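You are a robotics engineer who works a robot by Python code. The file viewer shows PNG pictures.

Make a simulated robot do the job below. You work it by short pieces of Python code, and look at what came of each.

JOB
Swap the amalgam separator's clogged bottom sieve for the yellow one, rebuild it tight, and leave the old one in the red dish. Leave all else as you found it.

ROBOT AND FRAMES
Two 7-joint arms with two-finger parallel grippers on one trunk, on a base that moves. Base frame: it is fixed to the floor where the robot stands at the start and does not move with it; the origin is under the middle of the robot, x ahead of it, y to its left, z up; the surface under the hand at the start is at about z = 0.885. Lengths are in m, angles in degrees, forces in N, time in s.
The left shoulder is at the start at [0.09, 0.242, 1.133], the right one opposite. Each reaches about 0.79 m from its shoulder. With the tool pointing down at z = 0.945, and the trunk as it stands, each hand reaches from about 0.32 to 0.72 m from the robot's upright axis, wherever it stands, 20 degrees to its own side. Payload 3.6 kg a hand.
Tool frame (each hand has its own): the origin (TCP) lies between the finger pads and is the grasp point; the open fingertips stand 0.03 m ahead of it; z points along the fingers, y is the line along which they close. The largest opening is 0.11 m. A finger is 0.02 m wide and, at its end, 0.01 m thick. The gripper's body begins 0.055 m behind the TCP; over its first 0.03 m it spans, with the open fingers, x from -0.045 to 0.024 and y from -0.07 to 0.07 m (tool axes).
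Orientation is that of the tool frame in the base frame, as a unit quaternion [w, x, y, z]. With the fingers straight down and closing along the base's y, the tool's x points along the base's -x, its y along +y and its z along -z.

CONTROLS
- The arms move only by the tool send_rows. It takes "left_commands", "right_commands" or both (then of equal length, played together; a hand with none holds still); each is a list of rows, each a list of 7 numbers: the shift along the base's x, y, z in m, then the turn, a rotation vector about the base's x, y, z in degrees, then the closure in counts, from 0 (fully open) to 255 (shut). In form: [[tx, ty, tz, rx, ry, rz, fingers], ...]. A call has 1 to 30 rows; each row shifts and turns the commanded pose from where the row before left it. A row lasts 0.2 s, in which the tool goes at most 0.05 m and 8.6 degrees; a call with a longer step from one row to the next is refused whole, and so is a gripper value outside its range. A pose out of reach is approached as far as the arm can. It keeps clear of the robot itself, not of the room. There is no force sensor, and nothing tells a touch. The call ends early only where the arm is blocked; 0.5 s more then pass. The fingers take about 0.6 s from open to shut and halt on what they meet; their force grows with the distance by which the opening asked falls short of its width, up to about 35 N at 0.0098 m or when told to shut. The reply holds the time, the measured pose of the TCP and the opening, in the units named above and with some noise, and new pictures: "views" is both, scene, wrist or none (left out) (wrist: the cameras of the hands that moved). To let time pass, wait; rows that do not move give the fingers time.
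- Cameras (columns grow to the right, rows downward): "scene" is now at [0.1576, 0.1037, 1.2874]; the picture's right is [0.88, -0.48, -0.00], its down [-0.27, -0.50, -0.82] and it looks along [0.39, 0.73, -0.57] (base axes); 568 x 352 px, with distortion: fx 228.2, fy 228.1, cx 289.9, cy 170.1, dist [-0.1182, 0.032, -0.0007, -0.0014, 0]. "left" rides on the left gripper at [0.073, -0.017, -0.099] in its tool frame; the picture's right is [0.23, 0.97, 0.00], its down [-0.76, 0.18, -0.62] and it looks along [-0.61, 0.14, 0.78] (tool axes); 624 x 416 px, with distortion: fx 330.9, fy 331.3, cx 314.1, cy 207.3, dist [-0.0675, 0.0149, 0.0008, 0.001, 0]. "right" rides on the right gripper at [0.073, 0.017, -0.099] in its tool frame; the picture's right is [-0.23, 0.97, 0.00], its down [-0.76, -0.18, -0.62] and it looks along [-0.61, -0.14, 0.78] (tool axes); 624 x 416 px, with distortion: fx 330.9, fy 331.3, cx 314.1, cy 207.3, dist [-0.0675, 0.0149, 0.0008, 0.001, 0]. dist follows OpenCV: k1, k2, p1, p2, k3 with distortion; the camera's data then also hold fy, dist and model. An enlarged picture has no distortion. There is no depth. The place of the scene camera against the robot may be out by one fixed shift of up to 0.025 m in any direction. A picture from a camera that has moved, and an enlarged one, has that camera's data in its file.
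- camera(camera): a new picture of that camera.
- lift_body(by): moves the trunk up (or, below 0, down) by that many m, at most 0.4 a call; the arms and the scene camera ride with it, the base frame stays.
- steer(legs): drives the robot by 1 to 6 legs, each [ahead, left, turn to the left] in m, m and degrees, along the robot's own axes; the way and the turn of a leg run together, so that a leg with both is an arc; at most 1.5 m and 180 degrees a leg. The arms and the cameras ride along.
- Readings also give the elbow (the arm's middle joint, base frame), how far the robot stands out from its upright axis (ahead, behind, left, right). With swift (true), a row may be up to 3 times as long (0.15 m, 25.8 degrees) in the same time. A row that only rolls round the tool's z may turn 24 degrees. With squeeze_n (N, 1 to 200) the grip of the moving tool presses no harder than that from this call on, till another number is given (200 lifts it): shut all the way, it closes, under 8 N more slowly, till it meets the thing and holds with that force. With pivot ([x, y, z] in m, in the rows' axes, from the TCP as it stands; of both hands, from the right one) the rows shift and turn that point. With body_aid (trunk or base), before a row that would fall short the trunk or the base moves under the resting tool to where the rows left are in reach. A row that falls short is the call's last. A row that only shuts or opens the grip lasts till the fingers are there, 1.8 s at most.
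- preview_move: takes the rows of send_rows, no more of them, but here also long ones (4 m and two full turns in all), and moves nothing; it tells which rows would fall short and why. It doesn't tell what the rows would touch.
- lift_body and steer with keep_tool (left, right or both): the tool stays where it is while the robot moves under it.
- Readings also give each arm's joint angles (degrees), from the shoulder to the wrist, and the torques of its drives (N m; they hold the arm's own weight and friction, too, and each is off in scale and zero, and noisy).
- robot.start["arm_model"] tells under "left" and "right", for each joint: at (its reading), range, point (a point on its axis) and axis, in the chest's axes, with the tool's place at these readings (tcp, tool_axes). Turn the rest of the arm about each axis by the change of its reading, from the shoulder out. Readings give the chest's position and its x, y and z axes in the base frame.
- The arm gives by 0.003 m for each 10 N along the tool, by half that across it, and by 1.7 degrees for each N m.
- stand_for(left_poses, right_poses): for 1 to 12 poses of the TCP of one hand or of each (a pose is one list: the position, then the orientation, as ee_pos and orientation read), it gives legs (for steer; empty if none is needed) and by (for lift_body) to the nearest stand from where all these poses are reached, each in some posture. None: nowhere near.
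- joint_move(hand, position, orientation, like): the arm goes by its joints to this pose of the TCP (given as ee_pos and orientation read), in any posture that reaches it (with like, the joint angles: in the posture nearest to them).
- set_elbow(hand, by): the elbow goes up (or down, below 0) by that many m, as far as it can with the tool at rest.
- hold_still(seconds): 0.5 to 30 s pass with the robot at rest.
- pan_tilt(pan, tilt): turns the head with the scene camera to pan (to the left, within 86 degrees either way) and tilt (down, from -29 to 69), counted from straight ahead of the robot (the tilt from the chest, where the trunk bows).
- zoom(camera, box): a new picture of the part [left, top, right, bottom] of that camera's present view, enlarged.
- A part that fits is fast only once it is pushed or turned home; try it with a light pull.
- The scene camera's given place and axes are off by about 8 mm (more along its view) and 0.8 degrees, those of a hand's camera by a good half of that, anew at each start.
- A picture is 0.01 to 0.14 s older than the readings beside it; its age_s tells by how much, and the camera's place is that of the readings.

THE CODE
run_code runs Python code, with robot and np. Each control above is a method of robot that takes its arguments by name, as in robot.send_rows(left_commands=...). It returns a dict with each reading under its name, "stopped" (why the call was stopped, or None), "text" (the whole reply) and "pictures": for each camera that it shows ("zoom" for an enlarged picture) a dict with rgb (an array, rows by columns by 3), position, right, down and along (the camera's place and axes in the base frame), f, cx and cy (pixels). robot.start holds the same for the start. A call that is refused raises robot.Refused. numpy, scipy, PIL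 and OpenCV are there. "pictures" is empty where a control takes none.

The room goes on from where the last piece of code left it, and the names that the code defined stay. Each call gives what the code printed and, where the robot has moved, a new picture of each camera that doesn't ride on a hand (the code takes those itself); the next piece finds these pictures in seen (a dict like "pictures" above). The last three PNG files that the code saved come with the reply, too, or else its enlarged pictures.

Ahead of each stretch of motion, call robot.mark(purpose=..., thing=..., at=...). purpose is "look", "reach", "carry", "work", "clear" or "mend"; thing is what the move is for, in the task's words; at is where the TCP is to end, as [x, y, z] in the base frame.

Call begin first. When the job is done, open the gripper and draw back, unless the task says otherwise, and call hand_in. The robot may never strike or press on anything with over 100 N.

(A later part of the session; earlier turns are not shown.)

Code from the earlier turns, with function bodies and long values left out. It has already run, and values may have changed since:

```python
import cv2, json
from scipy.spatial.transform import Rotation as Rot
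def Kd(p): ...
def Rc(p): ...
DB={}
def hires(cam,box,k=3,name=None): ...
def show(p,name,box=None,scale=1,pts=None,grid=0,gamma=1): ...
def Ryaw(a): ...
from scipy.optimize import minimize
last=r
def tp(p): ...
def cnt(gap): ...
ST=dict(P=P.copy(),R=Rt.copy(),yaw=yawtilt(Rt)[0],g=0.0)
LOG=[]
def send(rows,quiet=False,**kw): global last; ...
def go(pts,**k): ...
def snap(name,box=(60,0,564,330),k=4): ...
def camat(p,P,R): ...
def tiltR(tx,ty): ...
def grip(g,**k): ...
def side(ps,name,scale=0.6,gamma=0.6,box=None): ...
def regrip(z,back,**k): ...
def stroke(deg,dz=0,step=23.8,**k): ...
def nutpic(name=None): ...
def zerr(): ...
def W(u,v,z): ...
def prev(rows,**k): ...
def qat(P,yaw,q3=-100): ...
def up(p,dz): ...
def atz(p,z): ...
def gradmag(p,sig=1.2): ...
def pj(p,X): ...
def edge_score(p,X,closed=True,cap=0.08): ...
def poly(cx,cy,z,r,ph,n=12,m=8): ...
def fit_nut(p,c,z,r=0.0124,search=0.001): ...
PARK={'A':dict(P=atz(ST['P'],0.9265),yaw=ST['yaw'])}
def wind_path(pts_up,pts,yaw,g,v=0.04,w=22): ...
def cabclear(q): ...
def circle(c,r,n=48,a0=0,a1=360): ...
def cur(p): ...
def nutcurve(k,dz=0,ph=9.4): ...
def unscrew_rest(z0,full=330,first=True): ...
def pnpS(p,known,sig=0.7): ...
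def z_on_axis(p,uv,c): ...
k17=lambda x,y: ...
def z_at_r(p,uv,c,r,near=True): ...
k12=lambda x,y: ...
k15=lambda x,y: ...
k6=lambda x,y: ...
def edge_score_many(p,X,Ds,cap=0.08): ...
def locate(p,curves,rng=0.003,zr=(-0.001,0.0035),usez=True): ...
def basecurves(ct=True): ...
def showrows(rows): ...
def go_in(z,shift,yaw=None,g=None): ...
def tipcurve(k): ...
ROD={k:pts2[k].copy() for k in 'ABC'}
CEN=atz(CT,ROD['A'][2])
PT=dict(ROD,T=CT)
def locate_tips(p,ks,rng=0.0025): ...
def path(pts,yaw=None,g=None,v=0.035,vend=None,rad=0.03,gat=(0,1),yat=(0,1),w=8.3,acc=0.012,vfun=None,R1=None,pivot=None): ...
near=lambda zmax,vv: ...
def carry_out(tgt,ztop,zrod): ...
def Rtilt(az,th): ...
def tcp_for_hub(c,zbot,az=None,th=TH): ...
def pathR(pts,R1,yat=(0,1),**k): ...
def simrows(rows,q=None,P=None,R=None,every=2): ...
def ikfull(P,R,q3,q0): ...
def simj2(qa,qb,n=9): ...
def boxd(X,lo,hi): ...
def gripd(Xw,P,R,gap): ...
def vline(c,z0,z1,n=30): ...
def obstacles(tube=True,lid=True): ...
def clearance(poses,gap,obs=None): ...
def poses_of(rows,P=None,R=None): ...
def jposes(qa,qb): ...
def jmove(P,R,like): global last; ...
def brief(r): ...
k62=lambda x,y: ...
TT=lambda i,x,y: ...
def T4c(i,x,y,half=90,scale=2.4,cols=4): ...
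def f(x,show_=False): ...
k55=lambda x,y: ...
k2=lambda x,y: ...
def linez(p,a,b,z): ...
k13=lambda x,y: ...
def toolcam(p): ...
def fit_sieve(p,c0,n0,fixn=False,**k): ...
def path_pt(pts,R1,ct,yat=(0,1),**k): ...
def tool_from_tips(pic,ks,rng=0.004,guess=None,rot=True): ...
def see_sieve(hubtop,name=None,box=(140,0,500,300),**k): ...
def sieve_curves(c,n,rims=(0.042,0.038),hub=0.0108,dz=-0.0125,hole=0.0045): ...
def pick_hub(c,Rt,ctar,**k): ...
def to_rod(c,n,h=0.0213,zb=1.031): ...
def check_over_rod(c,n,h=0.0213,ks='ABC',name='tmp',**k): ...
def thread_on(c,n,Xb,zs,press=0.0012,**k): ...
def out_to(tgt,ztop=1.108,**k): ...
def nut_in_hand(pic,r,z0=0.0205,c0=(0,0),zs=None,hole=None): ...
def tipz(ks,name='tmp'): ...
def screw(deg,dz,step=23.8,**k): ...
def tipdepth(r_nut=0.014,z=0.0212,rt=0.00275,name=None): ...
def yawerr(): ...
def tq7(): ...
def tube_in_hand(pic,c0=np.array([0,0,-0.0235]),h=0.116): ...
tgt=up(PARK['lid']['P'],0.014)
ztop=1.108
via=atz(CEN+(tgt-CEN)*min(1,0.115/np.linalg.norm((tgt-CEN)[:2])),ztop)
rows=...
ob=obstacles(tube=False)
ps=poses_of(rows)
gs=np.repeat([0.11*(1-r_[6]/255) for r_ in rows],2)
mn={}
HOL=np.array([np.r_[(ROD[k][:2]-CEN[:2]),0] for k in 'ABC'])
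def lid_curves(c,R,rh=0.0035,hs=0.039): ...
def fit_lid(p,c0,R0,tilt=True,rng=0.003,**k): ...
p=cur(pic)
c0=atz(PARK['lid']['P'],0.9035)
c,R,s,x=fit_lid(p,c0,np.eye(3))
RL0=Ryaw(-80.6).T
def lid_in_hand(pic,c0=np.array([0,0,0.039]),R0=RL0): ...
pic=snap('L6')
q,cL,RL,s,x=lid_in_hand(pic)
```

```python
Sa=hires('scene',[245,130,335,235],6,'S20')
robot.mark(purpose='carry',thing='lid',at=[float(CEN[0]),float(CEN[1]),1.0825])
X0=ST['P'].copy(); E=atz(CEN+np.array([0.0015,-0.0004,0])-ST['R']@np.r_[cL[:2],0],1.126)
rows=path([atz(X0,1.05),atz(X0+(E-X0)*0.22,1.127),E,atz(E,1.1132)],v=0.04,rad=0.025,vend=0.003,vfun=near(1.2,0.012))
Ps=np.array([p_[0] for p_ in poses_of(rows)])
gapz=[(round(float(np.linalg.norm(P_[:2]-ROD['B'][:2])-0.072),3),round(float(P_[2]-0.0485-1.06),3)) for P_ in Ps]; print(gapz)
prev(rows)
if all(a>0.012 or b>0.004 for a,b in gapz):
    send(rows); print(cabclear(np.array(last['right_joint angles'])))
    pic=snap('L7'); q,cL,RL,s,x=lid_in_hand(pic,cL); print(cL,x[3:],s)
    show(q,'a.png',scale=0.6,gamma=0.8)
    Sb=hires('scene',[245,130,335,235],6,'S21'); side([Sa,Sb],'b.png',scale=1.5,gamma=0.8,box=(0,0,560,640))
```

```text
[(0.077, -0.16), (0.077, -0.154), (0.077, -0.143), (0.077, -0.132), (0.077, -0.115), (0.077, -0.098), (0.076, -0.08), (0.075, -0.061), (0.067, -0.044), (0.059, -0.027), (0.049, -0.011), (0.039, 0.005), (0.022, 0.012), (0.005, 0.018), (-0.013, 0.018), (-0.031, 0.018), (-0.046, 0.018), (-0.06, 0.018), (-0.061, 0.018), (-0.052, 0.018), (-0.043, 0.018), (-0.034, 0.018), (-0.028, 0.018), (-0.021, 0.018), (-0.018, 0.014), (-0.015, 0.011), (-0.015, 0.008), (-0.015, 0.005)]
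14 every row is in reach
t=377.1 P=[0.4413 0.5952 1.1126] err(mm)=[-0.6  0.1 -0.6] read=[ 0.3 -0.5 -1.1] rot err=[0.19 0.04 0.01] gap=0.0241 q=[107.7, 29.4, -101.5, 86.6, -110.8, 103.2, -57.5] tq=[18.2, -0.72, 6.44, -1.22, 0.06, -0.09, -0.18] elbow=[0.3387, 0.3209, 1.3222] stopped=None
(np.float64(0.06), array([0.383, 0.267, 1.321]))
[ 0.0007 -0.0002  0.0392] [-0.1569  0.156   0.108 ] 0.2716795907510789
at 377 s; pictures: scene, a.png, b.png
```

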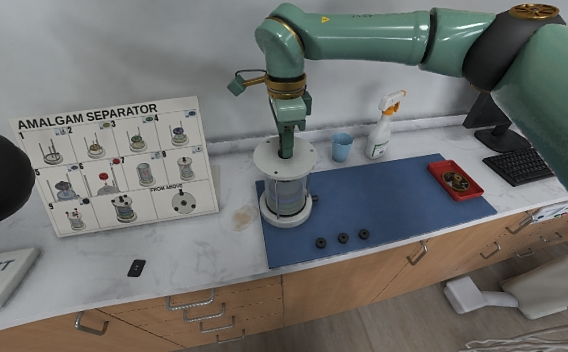

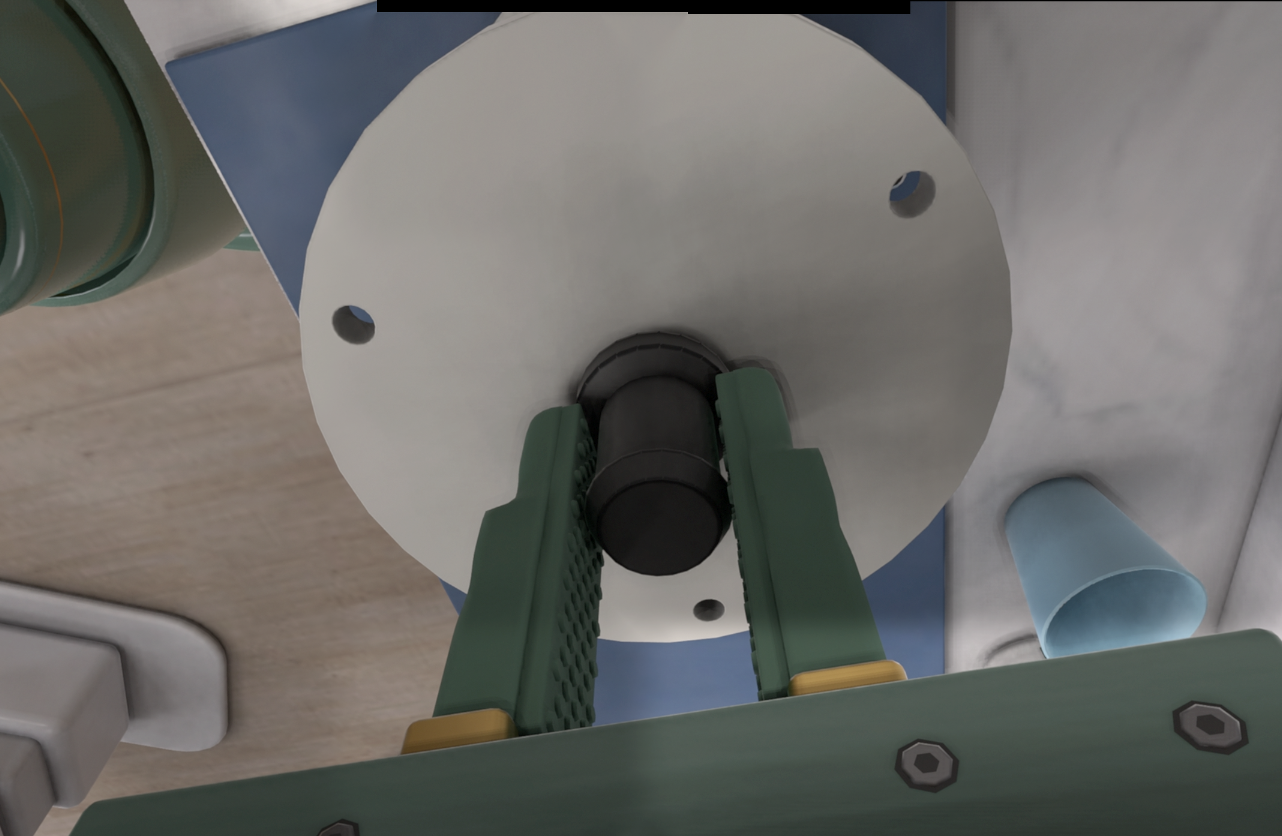

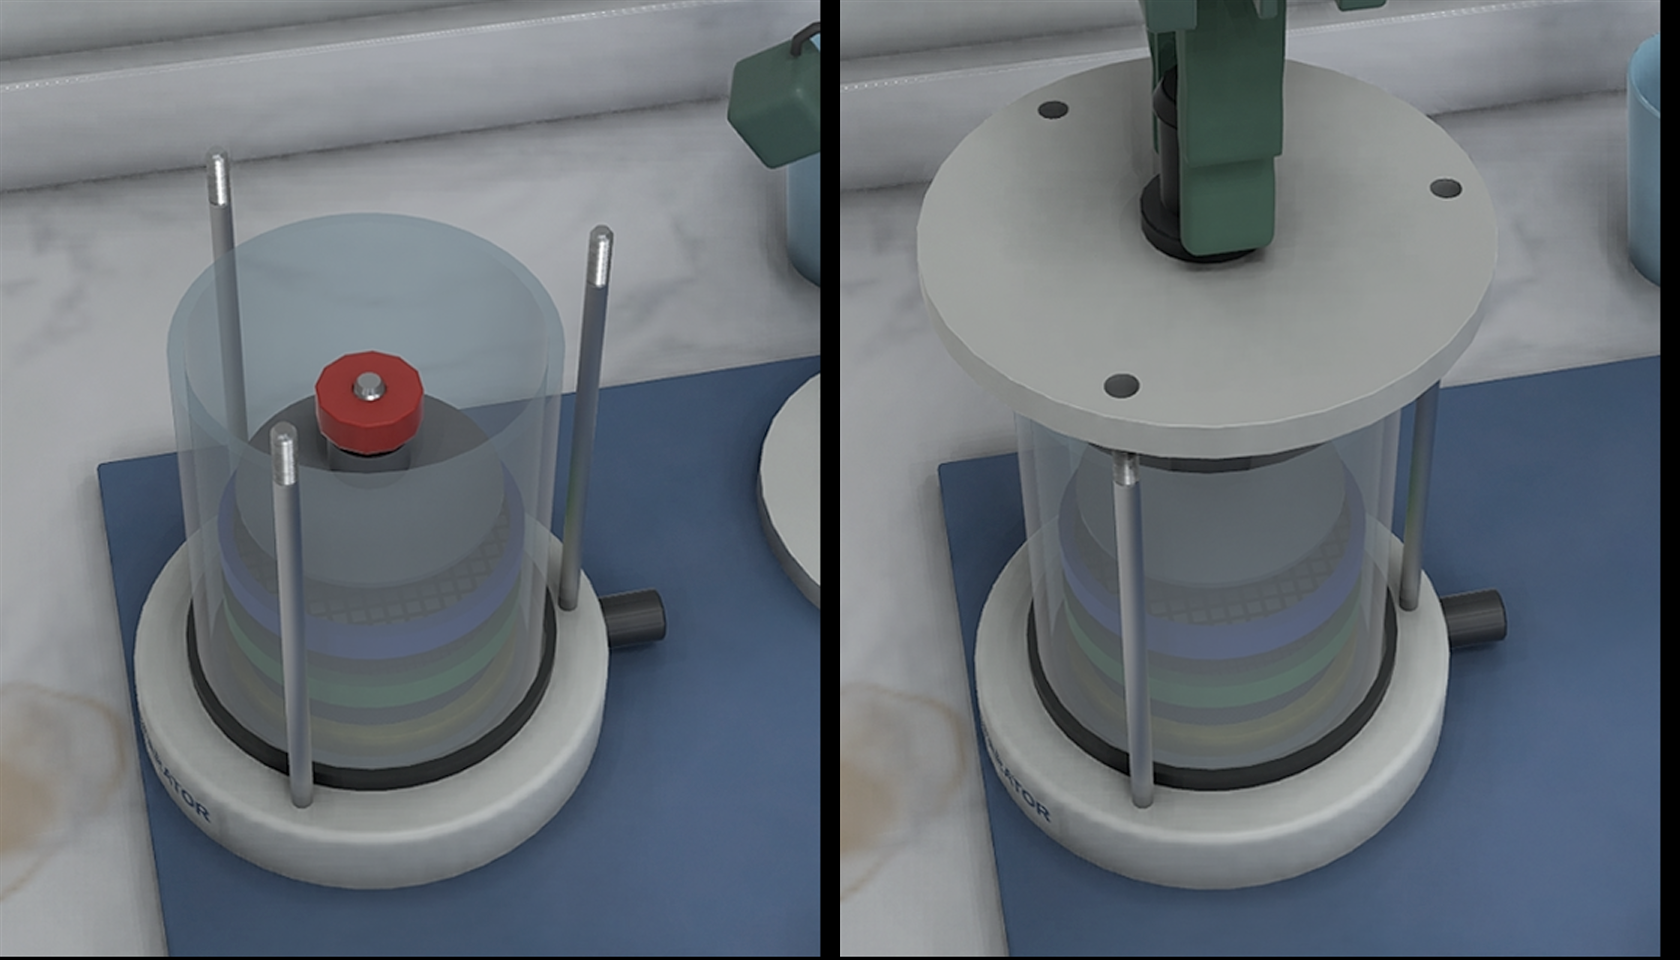

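```python
from scipy.optimize import least_squares
# rod tips and feet in the scene picture before the lid came
obs={'A':(284/1.5,430/1.5),'B':(601/1.5,231/1.5),'C':(217/1.5,153/1.5),'T':(369/1.5,383/1.5)}
def scam(p,x):
    q=dict(p); q.pop('_g',None); Rw=Rot.from_rotvec(x[3:]/100).as_matrix()@Rc(p); q['position']=np.array(p['position'])+x[:3]/1000; q['right'],q['down'],q['along']=Rw.T; return q
feet={'A':(301/1.5,800/1.5),'B':(568/1.5,604/1.5)}
def resid(x):
    q=scam(Sa,x); r=[pj(q,PT[k][None])[0]-np.array(v) for k,v in obs.items()]
    r+=[(pj(q,atz(PT[k],0.9165)[None])[0]-np.array(v))*np.array([1,0.2]) for k,v in feet.items()]
    return np.r_[np.concatenate(r),x[:3]/10,x[3:]/1.5]
sol=least_squares(resid,np.zeros(6)); print(sol.x.round(2),sol.fun.round(2))
qa=scam(Sa,sol.x); qb=dict(qa); qb['rgb']=Sb['rgb']; qb.pop('_g',None)
print(Sa['cx'],Sb['cx'],Sa['cy'],Sb['cy'],cv2.phaseCorrelate(Sa['rgb'][400:620,60:460].mean(2).astype(np.float32),Sb['rgb'][400:620,60:460].mean(2).astype(np.float32)))
for ztop in (1.0728,1.0733,1.0738,1.0743):
    cs=[circle(atz(ROD[k],ztop),0.0037,32) for k in 'ABC']
    d,s=locate(qb,cs,rng=0.003,usez=False); print(ztop,(d*1000).round(2),round(s,3))
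pz=snap('L8',box=(380,40,460,110),k=6)
Pg=ST['P']+np.array([-0.0015,0.0004,-0.0005]); pp=camat(pz,Pg,tp(pz)[1])
u=pj(pp,PT['C'][None])[0]; print(u,pz['rgb'].shape)
qz=toolcam(pz)
show(pz,'a.png',scale=3,box=(u[0]-110,u[1]-80,u[0]+130,u[1]+140),gamma=0.8,pts=np.vstack([pj(pp,tipcurve('C')),pj(pp,circle(up(PT['C'],-0.0011),0.003,32)),pj(qz,lid_curves(cL,RL,rh=0.0037)[2]),pj(qz,lid_curves(cL+[0,0,0.01],RL,rh=0.0037)[2])]))
print('lid centre by guess',Pg+tp(pz)[1]@cL-atz(CEN,0))
```

```text
[  5.03  24.84 -10.71  -0.55  -0.25   1.51] [-0.65 -0.22  0.25  0.95 -0.35 -0.29  0.09 -0.4   1.15 -0.13 -0.5  -0.03  0.5   2.48 -1.07 -0.37 -0.17  1.01]
272.95978552494813 272.95978552494813 242.7158527371154 242.7158527371154 ((0.3154292518170507, 0.5980159361115938), 0.9787450965033637)
1.0728 [1.2 0.3 0. ] 0.283
1.0733 [ 0.9 -0.3  0. ] 0.283
1.0738 [ 0.6 -0.   0. ] 0.283
1.0743 [-0.3 -0.3  0. ] 0.283
[207.4961 137.6666] (444, 501, 3)
lid centre by guess [ 0.     -0.0001  1.0735]
at 377 s; pictures: a.png
```

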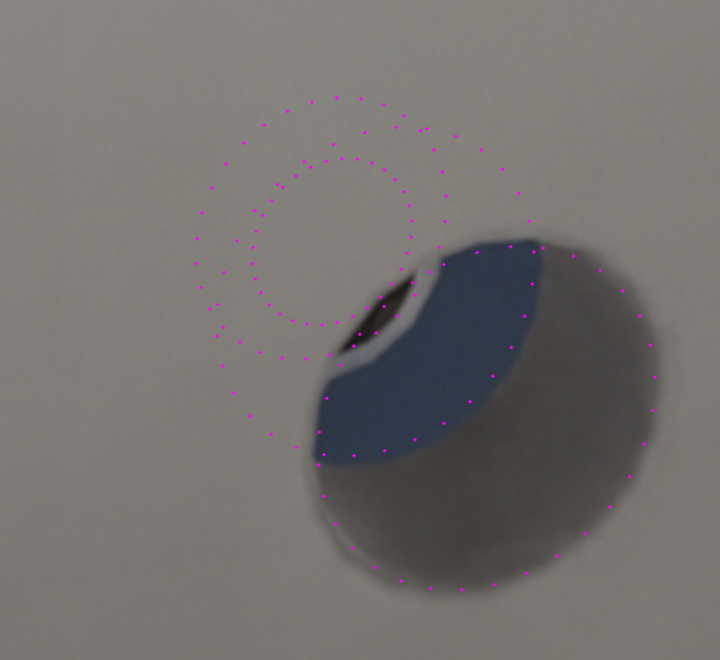

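```python
e0=zerr(); t0=last['right_joint torques']
go([atz(ST['P'],1.1060)],v=0.003,acc=0.003,vend=0.002); e1=zerr()
pic=snap('L9'); q,c2,R2,s,x=lid_in_hand(pic,cL,RL); print(e0,e1,(c2-cL)*1000,x[3:],s)
if e1-e0<1.8 and np.linalg.norm(c2-cL)<0.001 and np.abs(x[3:5]).max()<0.8:
    go([atz(ST['P'],1.0818)],v=0.008,acc=0.004,vend=0.002)
    pic=snap('L10'); q,c2,R2,s,x=lid_in_hand(pic,cL,RL); print((c2-cL)*1000,x[3:],s)
    P1,R1_,s1=tool_from_tips(pic,'ABC',rng=0.0021,guess=np.array([0.0015,-0.0004,-0.0008])); print('true',P1,'true-cmd',((P1-ST['P'])*1000).round(2),s1,'lid top',P1+R1_@c2)
show(pic,'a.png',scale=0.6,gamma=0.8); show(DB['D2'],'b.png',scale=0.6,gamma=0.8)
```

```text
t=378.2 P=[0.4406 0.5943 1.1051] err(mm)=[-1.3 -0.8 -0.9] read=[ 0.8 -0.6  0. ] rot err=[0.1  0.02 0.14] gap=0.0241 q=[106.9, 29.5, -101.6, 86.8, -111.1, 102.3, -57.0] tq=[17.51, -1.03, 6.24, -1.05, 0.07, -0.05, -0.16] elbow=[0.3371, 0.3263, 1.3152] stopped=None
-0.8732112788356616 -0.46225690303747236 [ 0.1797  0.0568 -0.132 ] [-0.0366  0.0806  0.1092] 0.27142018806190993
t=379.5 P=[0.4409 0.5945 1.0832] err(mm)=[-1.  -0.6  1.4] read=[-0.6  0.4  1.7] rot err=[ 0.21 -0.09  0.09] gap=0.0241 q=[104.4, 29.6, -102.0, 87.3, -112.2, 99.9, -55.3] tq=[14.89, -2.05, 5.02, -0.96, 0.31, 0.03, -0.23] elbow=[0.3384, 0.3247, 1.3017] stopped=None
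[ 0.2131  0.0682 -0.1165] [-0.0552  0.0538  0.1106] 0.2367004676618518
true [0.4401 0.5957 1.0829] true-cmd [-1.75  0.57  1.09] 0.25145704391752743 lid top [0.4399 0.5967 1.0438]
at 379 s; pictures: scene, a.png, b.png
```

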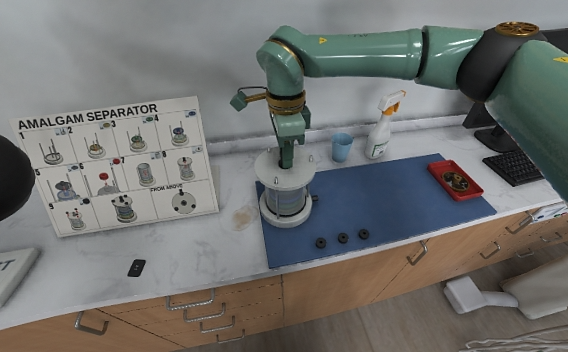

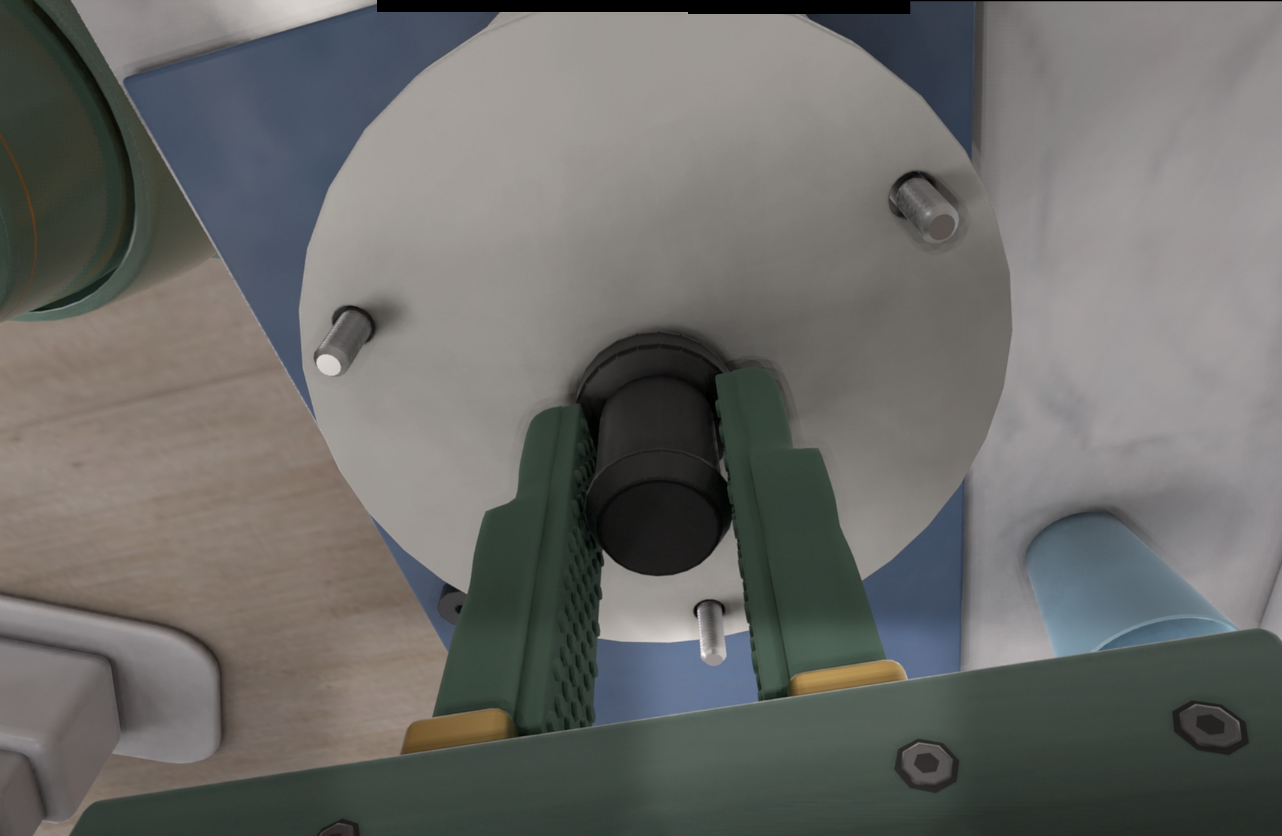

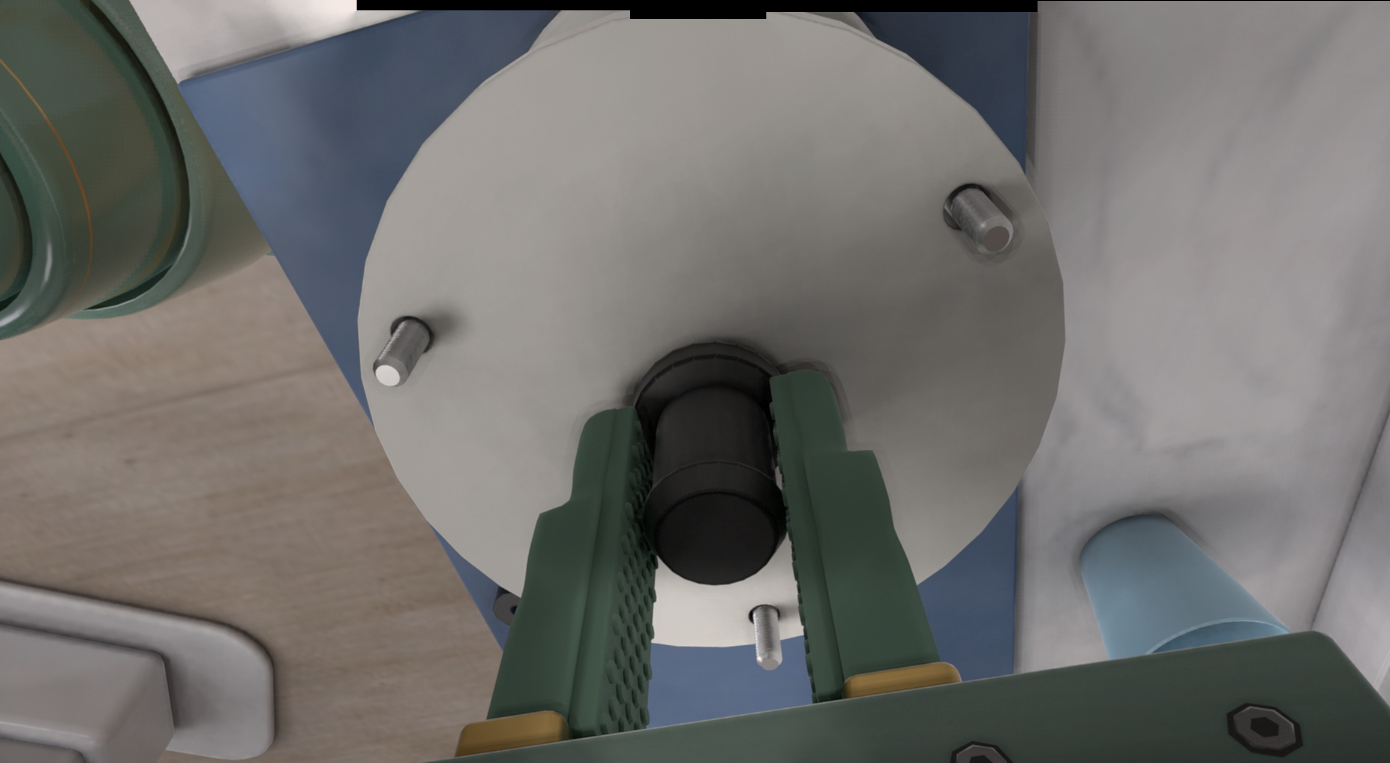

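```python
robot.mark(purpose='clear',thing='lid',at=[float(CEN[0]),float(CEN[1]),1.128])
grip(cnt(0.038),quiet=True)
def obs2():
    o={k:(vline(ROD[k],0.917,1.0585),0.003) for k in 'ABC'}
    o['spout']=(vline(CEN,1.044,1.072),0.0125); o['lid']=(np.vstack([circle(atz(CEN,z),r) for z in(1.034,1.044) for r in(0.069,0.05,0.03)]),0.0)
    o['tube']=(np.vstack([circle(atz(CEN,z),0.05) for z in np.arange(0.92,1.035,0.01)]),0.0); o['base']=(circle(atz(CEN,0.917),0.068),0.001)
    o['outlet']=(np.array([atz(CEN,0.905)+(atz(ROD['B'],0)-atz(CEN,0))/0.0588*t for t in np.linspace(0.06,0.085,5)]),0.008)
    o['bottle']=(vline(W(0.70,0.19,0),0.9,1.08),0.04); o['cup']=(vline(W(0.705,0.297,0),0.9,0.94),0.04)
    return o
def clr(rows,gap,skip=0): return {k:v[0] for k,v in clearance(poses_of(rows)[skip:],gap,obs2()).items()}
for k_ in 'ABC':
    p=camat(DB['M'+k_],PARK[k_]['P'],Ryaw(PARK[k_]['yaw'])); c,ph,s=fit_nut(p,PARK[k_]['P'],0.906,0.0124,search=0.002); print(k_,c.round(4),round(ph,1),round(s,3),'flats at yaw',round((ph+15)%30,1))
tgt=up(PARK['C']['P'],0.012); ztop=1.126
via=atz(CEN+(tgt-CEN)*min(1,0.115/np.linalg.norm((tgt-CEN)[:2])),ztop-0.008)
rows=path([atz(ST['P'],ztop+0.004),via,up(tgt,0.04),tgt],rad=0.02,v=0.045,vfun=near(1.11,0.025),yaw=0,yat=(0.2,0.92))
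prev(rows); print(clr(rows,0.038))
```

```text
A [0.3221 0.5183 0.906 ] 19.6 0.222 flats at yaw 4.6
B [0.3307 0.4627 0.906 ] 8.3 0.243 flats at yaw 23.3
C [0.339  0.4084 0.906 ] 23.3 0.23 flats at yaw 8.3
14 every row is in reach
{'A': 0.0274, 'B': 0.0328, 'C': 0.0254, 'spout': 0.0049, 'lid': 0.013, 'tube': 0.0316, 'base': 0.1037, 'outlet': 0.1179, 'bottle': 0.2459, 'cup': 0.2293}
at 380 s; pictures: scene
```

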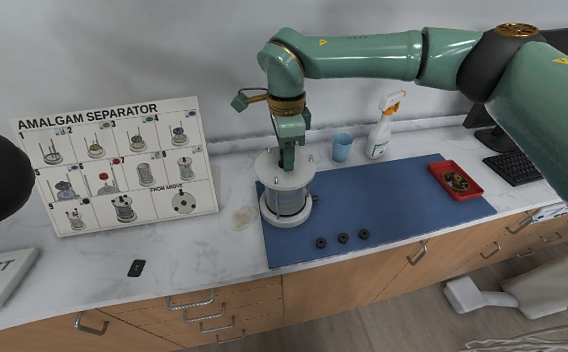

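```python
robot.mark(purpose='reach',thing='black nut',at=[0.339,0.4085,0.926])
tgt=np.array([0.339,0.4087,0.938])
rows=path([atz(ST['P'],ztop+0.006),via,up(tgt,0.04),tgt],rad=0.018,v=0.045,vfun=near(1.11,0.025),yaw=8.3,yat=(0.2,0.92))
print(clr(rows,0.038)); send(rows)
def see_nut(guess,name='tmp'):
    pic=snap(name,box=(230,80,410,240),k=6); p=cur(pic); res=[]
    for z in (0.905,0.906,0.907):
        c,ph,s=fit_nut(p,guess,z,0.0124,search=0.002); res.append((round(float(s),3),c.round(4),round(float(ph),1)))
    print(res); s,c,ph=res[1]
    show(p,'a.png',scale=0.6,gamma=0.6,pts=pj(p,poly(c[0],c[1],c[2],0.0124,ph,m=3))); return c,ph
c,ph=see_nut(tgt)
```

```text
{'A': 0.0274, 'B': 0.0339, 'C': 0.0254, 'spout': 0.0049, 'lid': 0.0125, 'tube': 0.0312, 'base': 0.1065, 'outlet': 0.1196, 'bottle': 0.246, 'cup': 0.2261}
t=383.5 P=[0.3378 0.4079 0.9362] err(mm)=[-1.2 -0.8 -1.8] read=[ 0.3 -0.9 -0.6] rot err=[-0.09  0.12  0.17] gap=0.0383 q=[98.4, 62.7, -122.0, 122.3, -126.5, 76.7, -129.0] tq=[9.8, -1.41, 4.65, 0.6, 0.05, -0.06, -0.17] elbow=[0.2701, 0.1592, 1.2563] stopped=None
[(0.223, array([0.3405, 0.4099, 0.905 ]), 22.9), (0.224, array([0.3396, 0.4102, 0.906 ]), 23.2), (0.239, array([0.3389, 0.4103, 0.907 ]), 22.9)]
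at 383 s; pictures: scene, a.png
```

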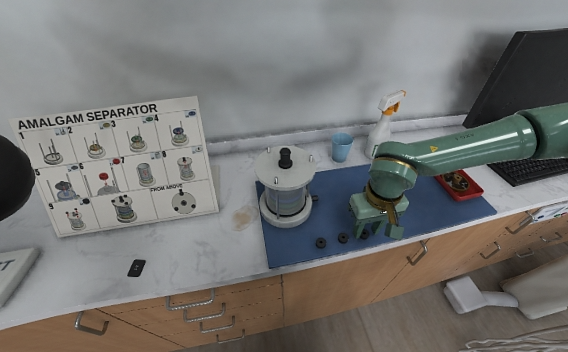

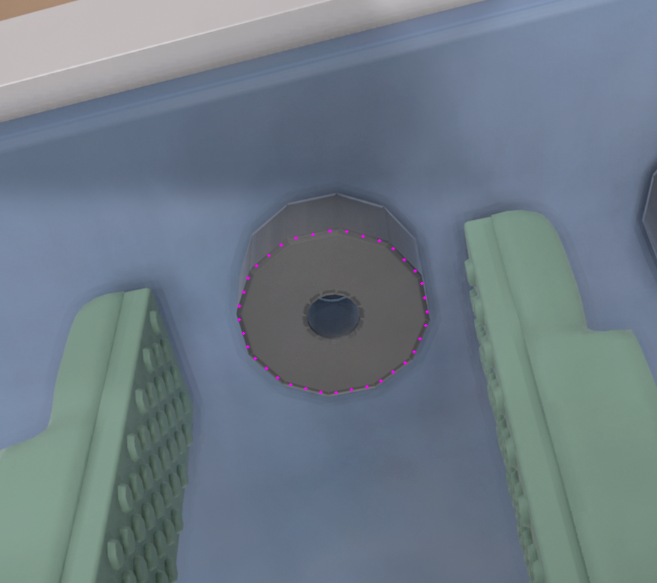

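```python
RN=0.0125
def grab_nut(xy,z,yaw):
    go([np.r_[xy,z]],yaw=yaw,v=0.01,acc=0.008,g=cnt(0.034),quiet=True); grip(255)
    pic=snap('tmp',box=(240,120,390,250),k=6); q=toolcam(pic); res=[]
    for z_ in np.arange(0.017,0.0231,0.001):
        c,ph,s=fit_nut(q,np.array([(0.020-z_)*0.65,0,0]),z_,RN,search=0.0006); s2=edge_score(q,circle(c,0.0032,32)); res.append((round(float(s),3),round(float(s2),3),c.round(4),round(float(ph),1)))
    for x in res: print(x)
    return pic,q,res
pic,q,res=grab_nut([0.3390,0.4103],0.927,8.2); DB['hC']=pic
s,_,cN,ph=res[3]; show(q,'a.png',scale=0.9,gamma=0.6,pts=pj(q,poly(cN[0],cN[1],cN[2],RN,ph,m=3)))
for i,(s_,r_) in enumerate(LOG):
    for k_ in 'ABC':
        if np.linalg.norm(s_['P'][:2]-ROD[k_][:2])<0.004 and s_['P'][2]<1.09 and s_['g']==255 and s_['yaw']>0: print(i,k_,((s_['P']-atz(ROD[k_],0))*1000).round(1),round(s_['yaw']),r_['right_joint angles'])
```

```text
t=385.1 P=[0.3395 0.4103 0.9253] err(mm)=[ 0.5  0.  -1.7] read=[-0.2 -0.2  0.5] rot err=[-0.06  0.3   0.26] gap=0.023 q=[96.7, 61.7, -122.1, 121.1, -127.2, 75.2, -128.0] tq=[10.72, -1.68, 4.55, 1.02, 0.14, 0.01, -0.2] elbow=[0.2739, 0.1624, 1.2508] stopped=None
(0.185, 0.179, array([ 0.0015, -0.    ,  0.017 ]), 14.7)
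(0.194, 0.22, array([0.0005, 0.0003, 0.018 ]), 15.2)
(0.201, 0.219, array([-0.0001,  0.    ,  0.019 ]), 19.8)
(0.211, 0.196, array([-0.0006, -0.0001,  0.02  ]), 15.1)
(0.21, 0.204, array([-0.0013, -0.0003,  0.021 ]), 15.4)
(0.208, 0.168, array([-0.0027, -0.0004,  0.022 ]), 15.9)
(0.209, 0.165, array([-0.0033, -0.0005,  0.023 ]), 15.2)
6 A [  -0.8    0.3 1078.5] 34 [115.0, 24.3, -116.8, 97.3, -97.4, 83.8, -154.4]
7 A [  -0.8    0.3 1081. ] 34 [115.0, 24.4, -116.7, 97.2, -97.3, 83.9, -154.4]
10 A [  -0.8    0.3 1081.9] 34 [114.9, 24.3, -116.7, 97.1, -97.2, 83.9, -154.8]
13 A [  -0.8    0.3 1083.3] 37 [115.2, 24.4, -116.8, 97.3, -97.0, 83.7, -157.9]
16 A [  -0.8    0.3 1084.2] 37 [114.9, 24.3, -116.9, 97.2, -97.3, 83.6, -157.5]
19 A [  -0.8    0.3 1085.6] 37 [116.1, 24.8, -116.1, 97.5, -96.6, 84.7, -158.4]
26 B [  -0.6    0.1 1078.8] 24 [115.3, 35.2, -118.9, 92.4, -99.0, 87.1, -161.3]
29 B [  -0.6    0.1 1079.4] 24 [115.8, 35.1, -119.6, 92.7, -98.3, 86.2, -160.9]
32 B [  -0.6    0.1 1080.3] 24 [115.4, 35.2, -119.1, 92.4, -98.8, 86.8, -161.0]
35 B [  -0.6    0.1 1081.2] 24 [114.9, 35.1, -118.9, 92.1, -99.0, 87.1, -161.3]
45 C [  -1.    -0.3 1079.2] 21 [108.6, 16.7, -114.5, 66.9, -96.7, 92.1, -165.1]
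48 C [  -1.    -0.3 1080.2] 21 [109.0, 16.5, -115.0, 66.9, -96.3, 91.9, -164.9]
51 C [  -1.    -0.3 1081.1] 21 [109.2, 16.6, -115.2, 67.2, -96.1, 91.6, -164.8]
54 C [  -1.    -0.3 1082. ] 21 [109.4, 16.6, -115.3, 67.2, -95.9, 91.6, -165.2]
57 C [  -1.    -0.3 1085.9] 21 [109.7, 16.7, -115.2, 67.4, -95.9, 91.7, -164.8]
at 385 s; pictures: scene, a.png
```

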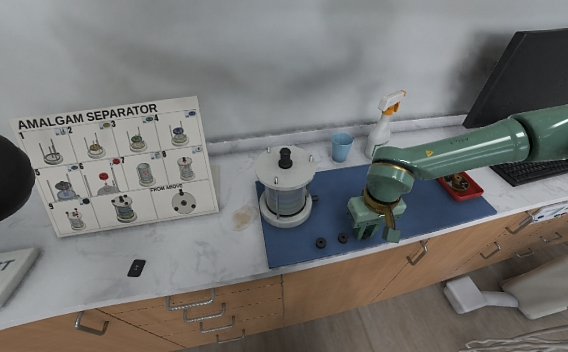

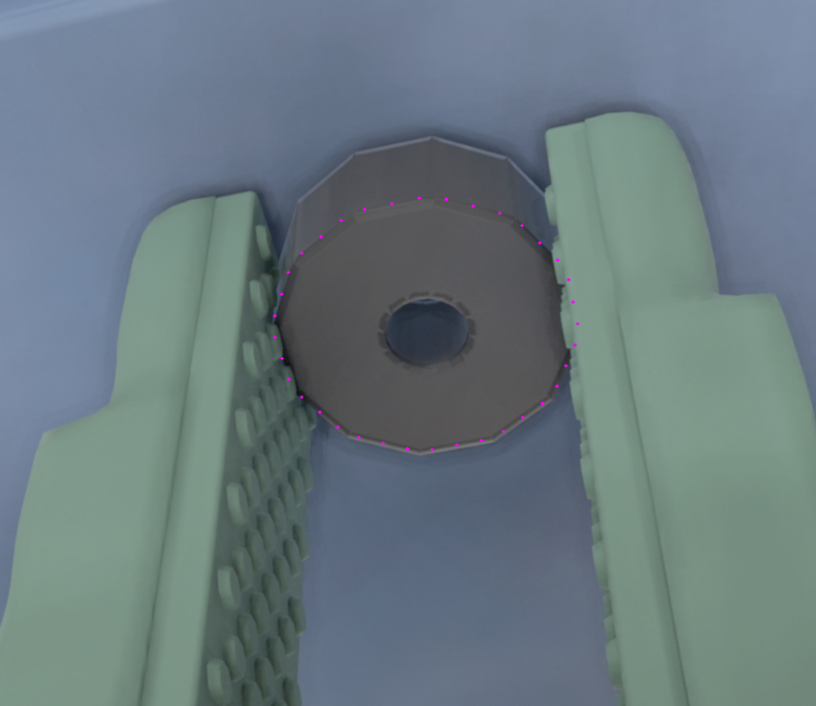

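```python
cN=np.array([-0.0005,-0.0001,0.020])
def carry_nut(k,yaw,ztop=1.128,off=np.array([0.0014,-0.0003,0.0004]),via_d=0.105):
    robot.mark(purpose='carry',thing='black nut',at=[float(ROD[k][0]),float(ROD[k][1]),1.0815])
    X0=ST['P'].copy(); E=atz(atz(ROD[k],0)+off-Ryaw(yaw)@np.r_[cN[:2],0],ztop)
    d=X0-CEN; d[2]=0; via=atz(CEN+d/np.linalg.norm(d)*via_d,ztop)
    rows=path([up(X0,0.06),via,E,atz(E,1.098)],yaw=yaw,yat=(0.15,0.75),v=0.045,rad=0.022,vfun=lambda P_:0.014 if np.linalg.norm(P_[:2]-E[:2])<0.008 else 1,vend=0.003)
    ob=obs2(); nm={}
    for P_,R_ in poses_of(rows):
        b=P_+R_@np.array([0,0,0.0275])
        for kk,(X,r_) in ob.items():
            if kk==k: continue
            dd=X-b; v=np.hypot(np.maximum(np.hypot(dd[:,0],dd[:,1])-RN,0),np.maximum(np.abs(dd[:,2])-0.007,0)).min()-r_
            nm[kk]=round(min(nm.get(kk,9),float(v)),4)
    print('hand',clr(rows,0.024)); print('nut',nm); prev(rows)
    return rows,min(nm.values())
rows,m=carry_nut('C',21)
if m>0.007:
    send(rows); print(cabclear(np.array(last['right_joint angles'])))
    pic=snap('hC2'); show(pic,'a.png',scale=0.65,gamma=0.7)
```

```text
hand {'A': 0.0581, 'B': 0.0366, 'C': 0.0118, 'spout': 0.0135, 'lid': 0.024, 'tube': 0.038, 'base': 0.1022, 'outlet': 0.1229, 'bottle': 0.2354, 'cup': 0.225}
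nut {'A': 0.0655, 'B': 0.0352, 'spout': 0.0092, 'lid': 0.0195, 'tube': 0.0335, 'base': 0.1251, 'outlet': 0.1336, 'bottle': 0.282, 'cup': 0.2471}
15 every row is in reach
t=388.6 P=[0.4853 0.6329 1.0966] err(mm)=[-1.  -0.7 -1.4] read=[ 0.5 -0.1 -0.4] rot err=[ 0.16 -0.02  0.22] gap=0.023 q=[109.0, 17.7, -110.4, 66.9, -100.7, 96.9, -166.6] tq=[18.96, -0.88, 4.87, -1.81, 0.14, 0.04, -0.16] elbow=[0.3331, 0.3902, 1.3256] stopped=None
(np.float64(0.057), array([0.392, 0.329, 1.327]))
at 389 s; pictures: scene, a.png
```

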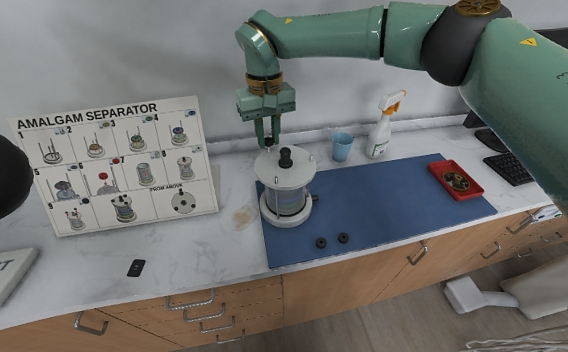

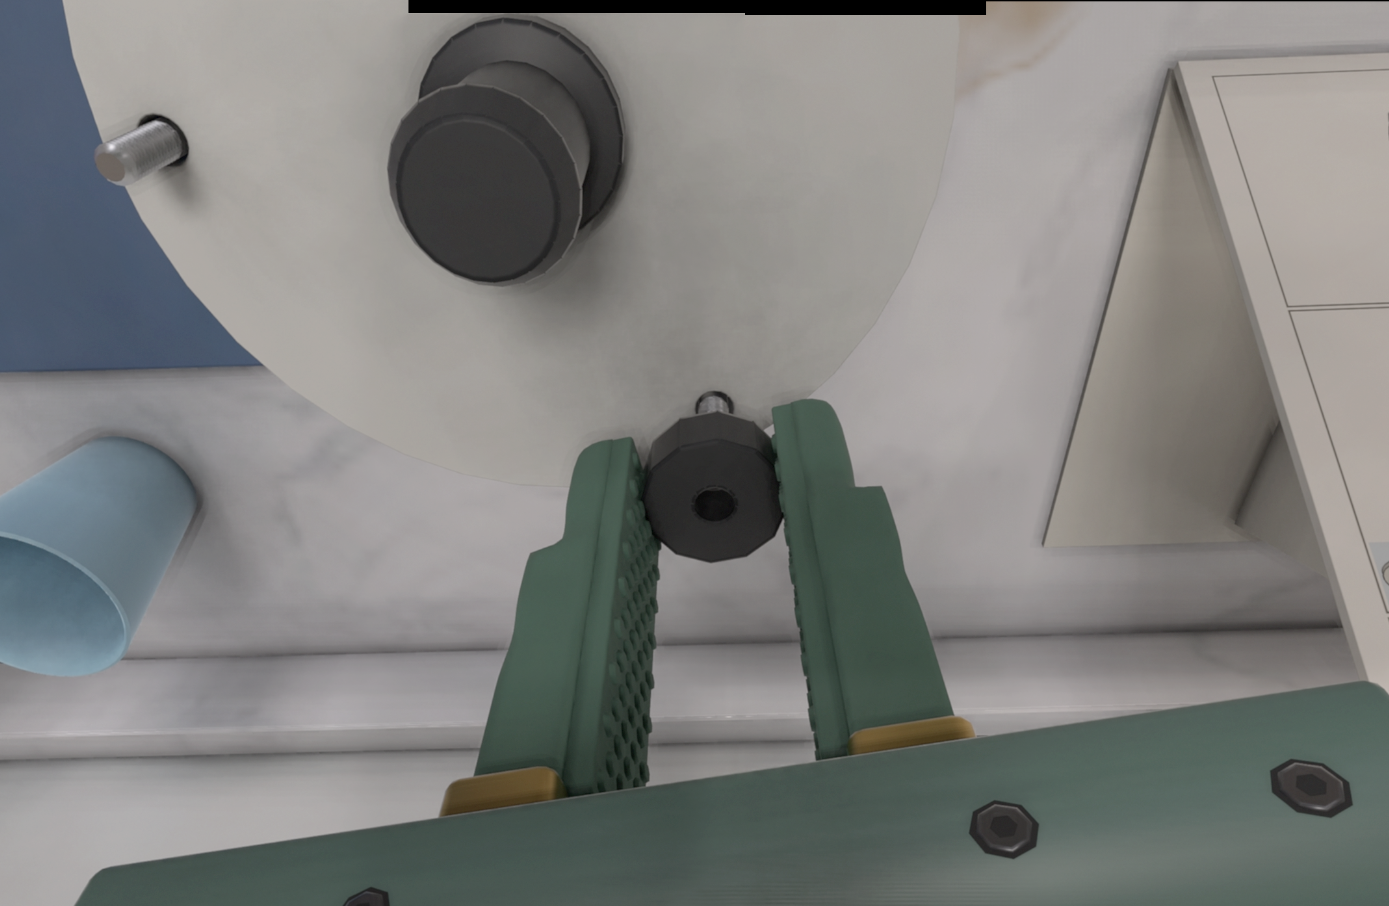

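```python
LIDC=np.array([0.4399,0.5967,1.0438]); LIDD=LIDC-atz(CEN,1.0438)
def holecurve(k): return circle(atz(ROD[k],1.0438)+LIDD,0.0038,32)
def tool_from(pic,curves,guess=np.array([0.0014,-0.0003,0.0004]),rng=0.0024):
    P0=ST['P']-guess; R0_=tp(pic)[1]; p=camat(pic,P0,R0_)
    d,s=locate(p,curves,rng=rng,zr=(-0.0025,0.0025)); P1=P0-d; gradmag(pic)
    mkp=lambda x:camat(pic,P1+x[:3]/1000,Rot.from_rotvec([0,0,np.radians(x[3])]).as_matrix()@R0_)
    f=lambda x:-np.mean([edge_score(mkp(x),X) for X in curves])+0.02*x[3]**2
    s2_=minimize(f,np.zeros(4),method='Nelder-Mead',options=dict(initial_simplex=np.vstack([np.zeros(4),np.diag([.15,.15,.2,.1])]),xatol=0.005,fatol=1e-6))
    p=mkp(s2_.x); return p,p['P'],p['R'],-s2_.fun
spoutc=circle(up(LIDC,0.0394),0.0098,64)
def over_rod(pic,k,curves):
    p,P1,R1_,s=tool_from(pic,curves); Xb=P1+R1_@(cN+[0,0,0.0135])
    print('true-cmd',((P1-ST['P'])*1000).round(2),round(s,3),'nut bottom - tip',((Xb-PT[k])*1000).round(2))
    show(p,'a.png',scale=0.75,gamma=0.7,pts=pj(p,np.vstack([X[::2] for X in curves]))); return Xb
Xb=over_rod(pic,'C',[tipcurve('B'),holecurve('B'),holecurve('C')])
Xb=over_rod(pic,'C',[tipcurve('B'),holecurve('B'),holecurve('C'),spoutc])
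pz=hires('scene',[252,130,290,165],6); show(pz,'b.png',scale=4,gamma=0.6)
```

```text
true-cmd [-1.5  -0.29 -0.91] 0.217 nut bottom - tip [-0.09 -0.49  3.81]
true-cmd [-1.58  0.11 -0.31] 0.212 nut bottom - tip [-0.17 -0.1   4.42]
at 389 s; pictures: a.png, b.png
```

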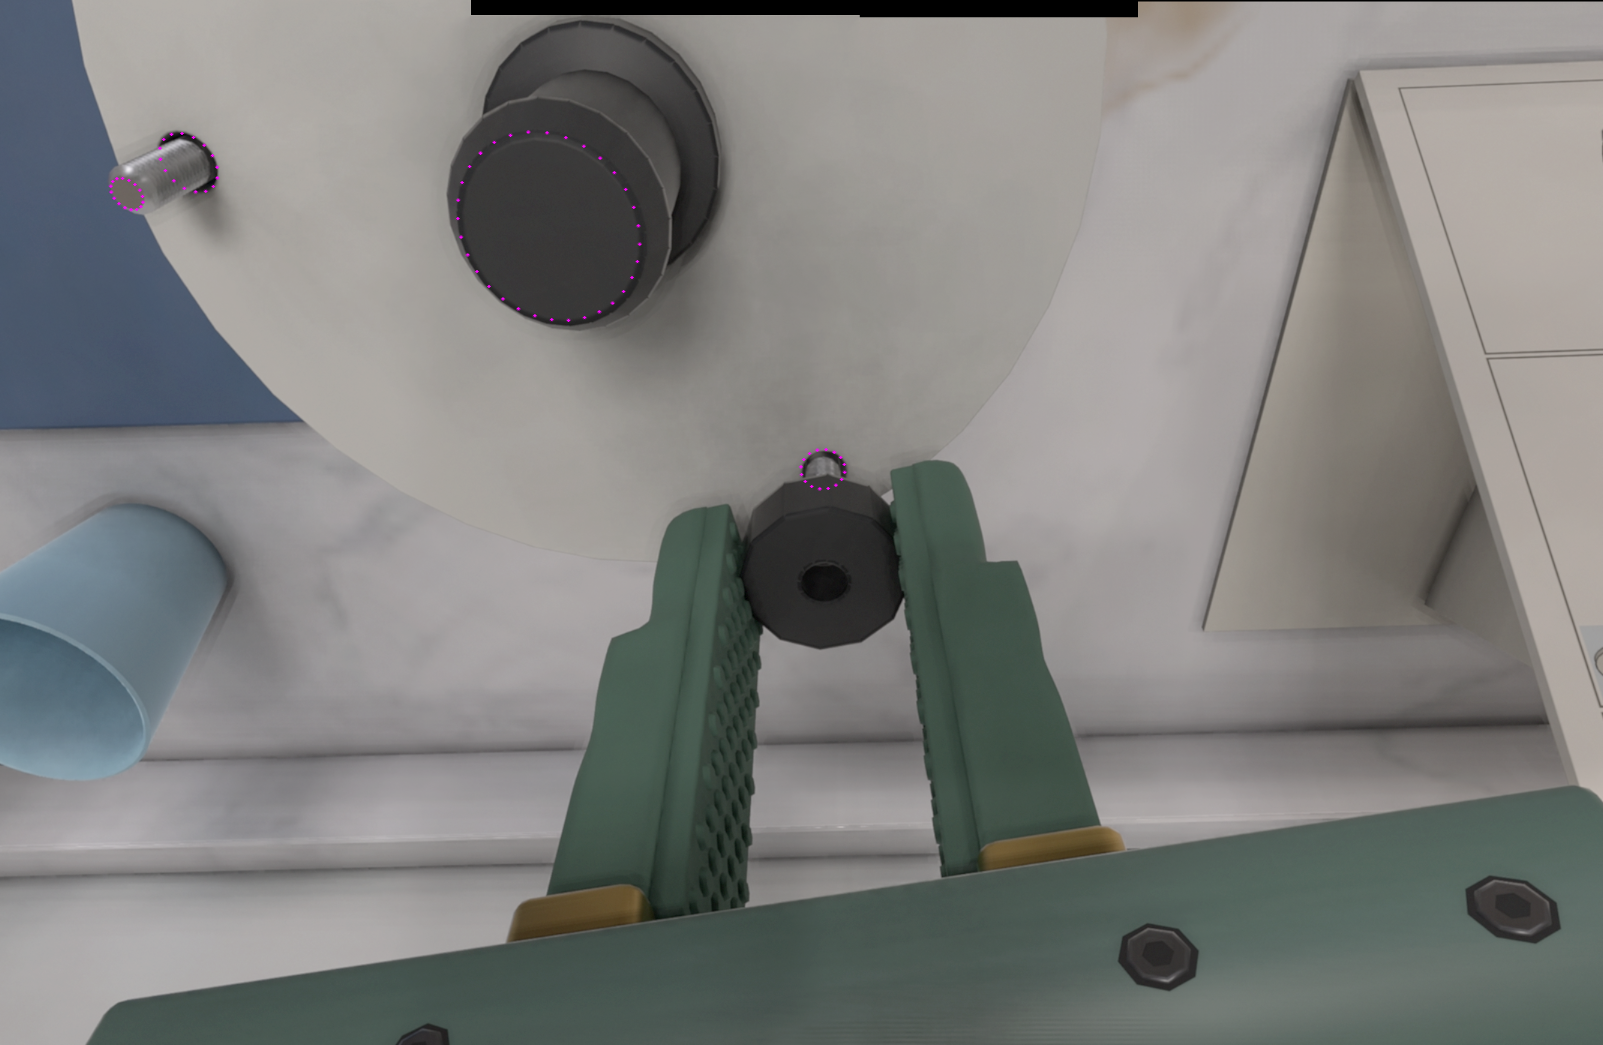

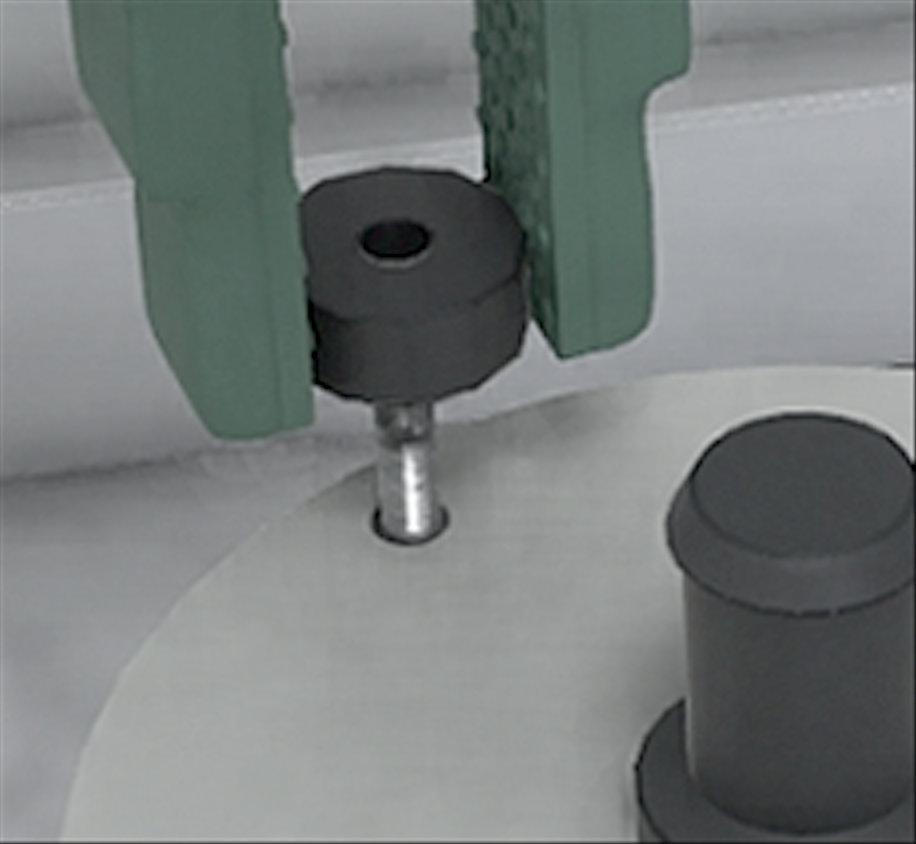

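```python
def put_on(corr,curves,zt=1.0805):
    P_=ST['P']+np.r_[corr,0]; 
    go([up(P_,-0.003),atz(P_,1.0895)],v=0.005,acc=0.004,quiet=True,rad=0.002)
    pic=snap('tmp'); p,P1,R1_,s=tool_from(pic,curves); e=(P1-ST['P'])*1000; print('half on: true-cmd',e.round(2),round(s,3),round(zerr(),2))
    if e[2]>1.2: show(pic,'a.png',scale=0.6,gamma=0.6); return False
    go([atz(ST['P'],zt)],v=0.005,acc=0.004,vend=0.002)
    pic=snap('tmp'); p,P1,R1_,s=tool_from(pic,curves,guess=np.array([0.0014,-0.0003,-0.0008])); e=(P1-ST['P'])*1000; print('on: true',P1,'true-cmd',e.round(2),round(s,3),round(zerr(),2))
    return True
def nutview(name=None,z=0.020):
    pic=snap(name,box=(250,130,380,250),k=6); q=toolcam(pic); c,ph,s=fit_nut(q,np.array([0,0,0.]),z,RN); return pic,c,ph,s
cvC=[tipcurve('B'),holecurve('B'),spoutc]
if put_on([0.0001,0.0003],cvC):
    robot.mark(purpose='work',thing='black nut',at=[float(ROD['C'][0]),float(ROD['C'][1]),1.0773])
    pa,c,ph,s=nutview(); print(c,ph,s)
    screw(-330,-0.0010)
    pb,c,ph,s=nutview(); print(c,ph,s)
    side([pa,pb],'a.png',scale=0.9,gamma=0.5)
```

```text
half on: true-cmd [-2.14  0.84 -0.38] 0.22 -1.29
t=390.4 P=[0.4863 0.6339 1.0807] err(mm)=[-0.2  0.   0.2] read=[ 1.1 -0.7  0.9] rot err=[ 0.04 -0.02  0.05] gap=0.023 q=[107.2, 17.4, -110.6, 66.6, -101.2, 95.2, -165.7] tq=[16.52, -1.76, 4.07, -1.57, 0.17, -0.22, -0.16] elbow=[0.3392, 0.388, 1.3151] stopped=None
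on: true [0.4847 0.6344 1.0823] true-cmd [-1.75  0.46  1.76] 0.221 0.57
[-0.0006 -0.      0.02  ] 15.856727836295182 0.24239436962691494
t=393.7 P=[0.4874 0.6332 1.08  ] err(mm)=[ 1.  -0.7  0.5] read=[-0.   0.4  1.1] rot err=[0.2  0.04 0.24] gap=0.0223 q=[94.2, 19.4, -86.0, 66.9, -129.8, 113.8, 157.2] tq=[16.05, -1.58, 4.52, 0.74, 0.31, 0.09, -0.15] elbow=[0.3402, 0.3825, 1.2576] stopped=None
[-0.0007 -0.0003  0.02  ] 20.818914376748424 0.23407966880992268
at 394 s; pictures: scene, a.png
```

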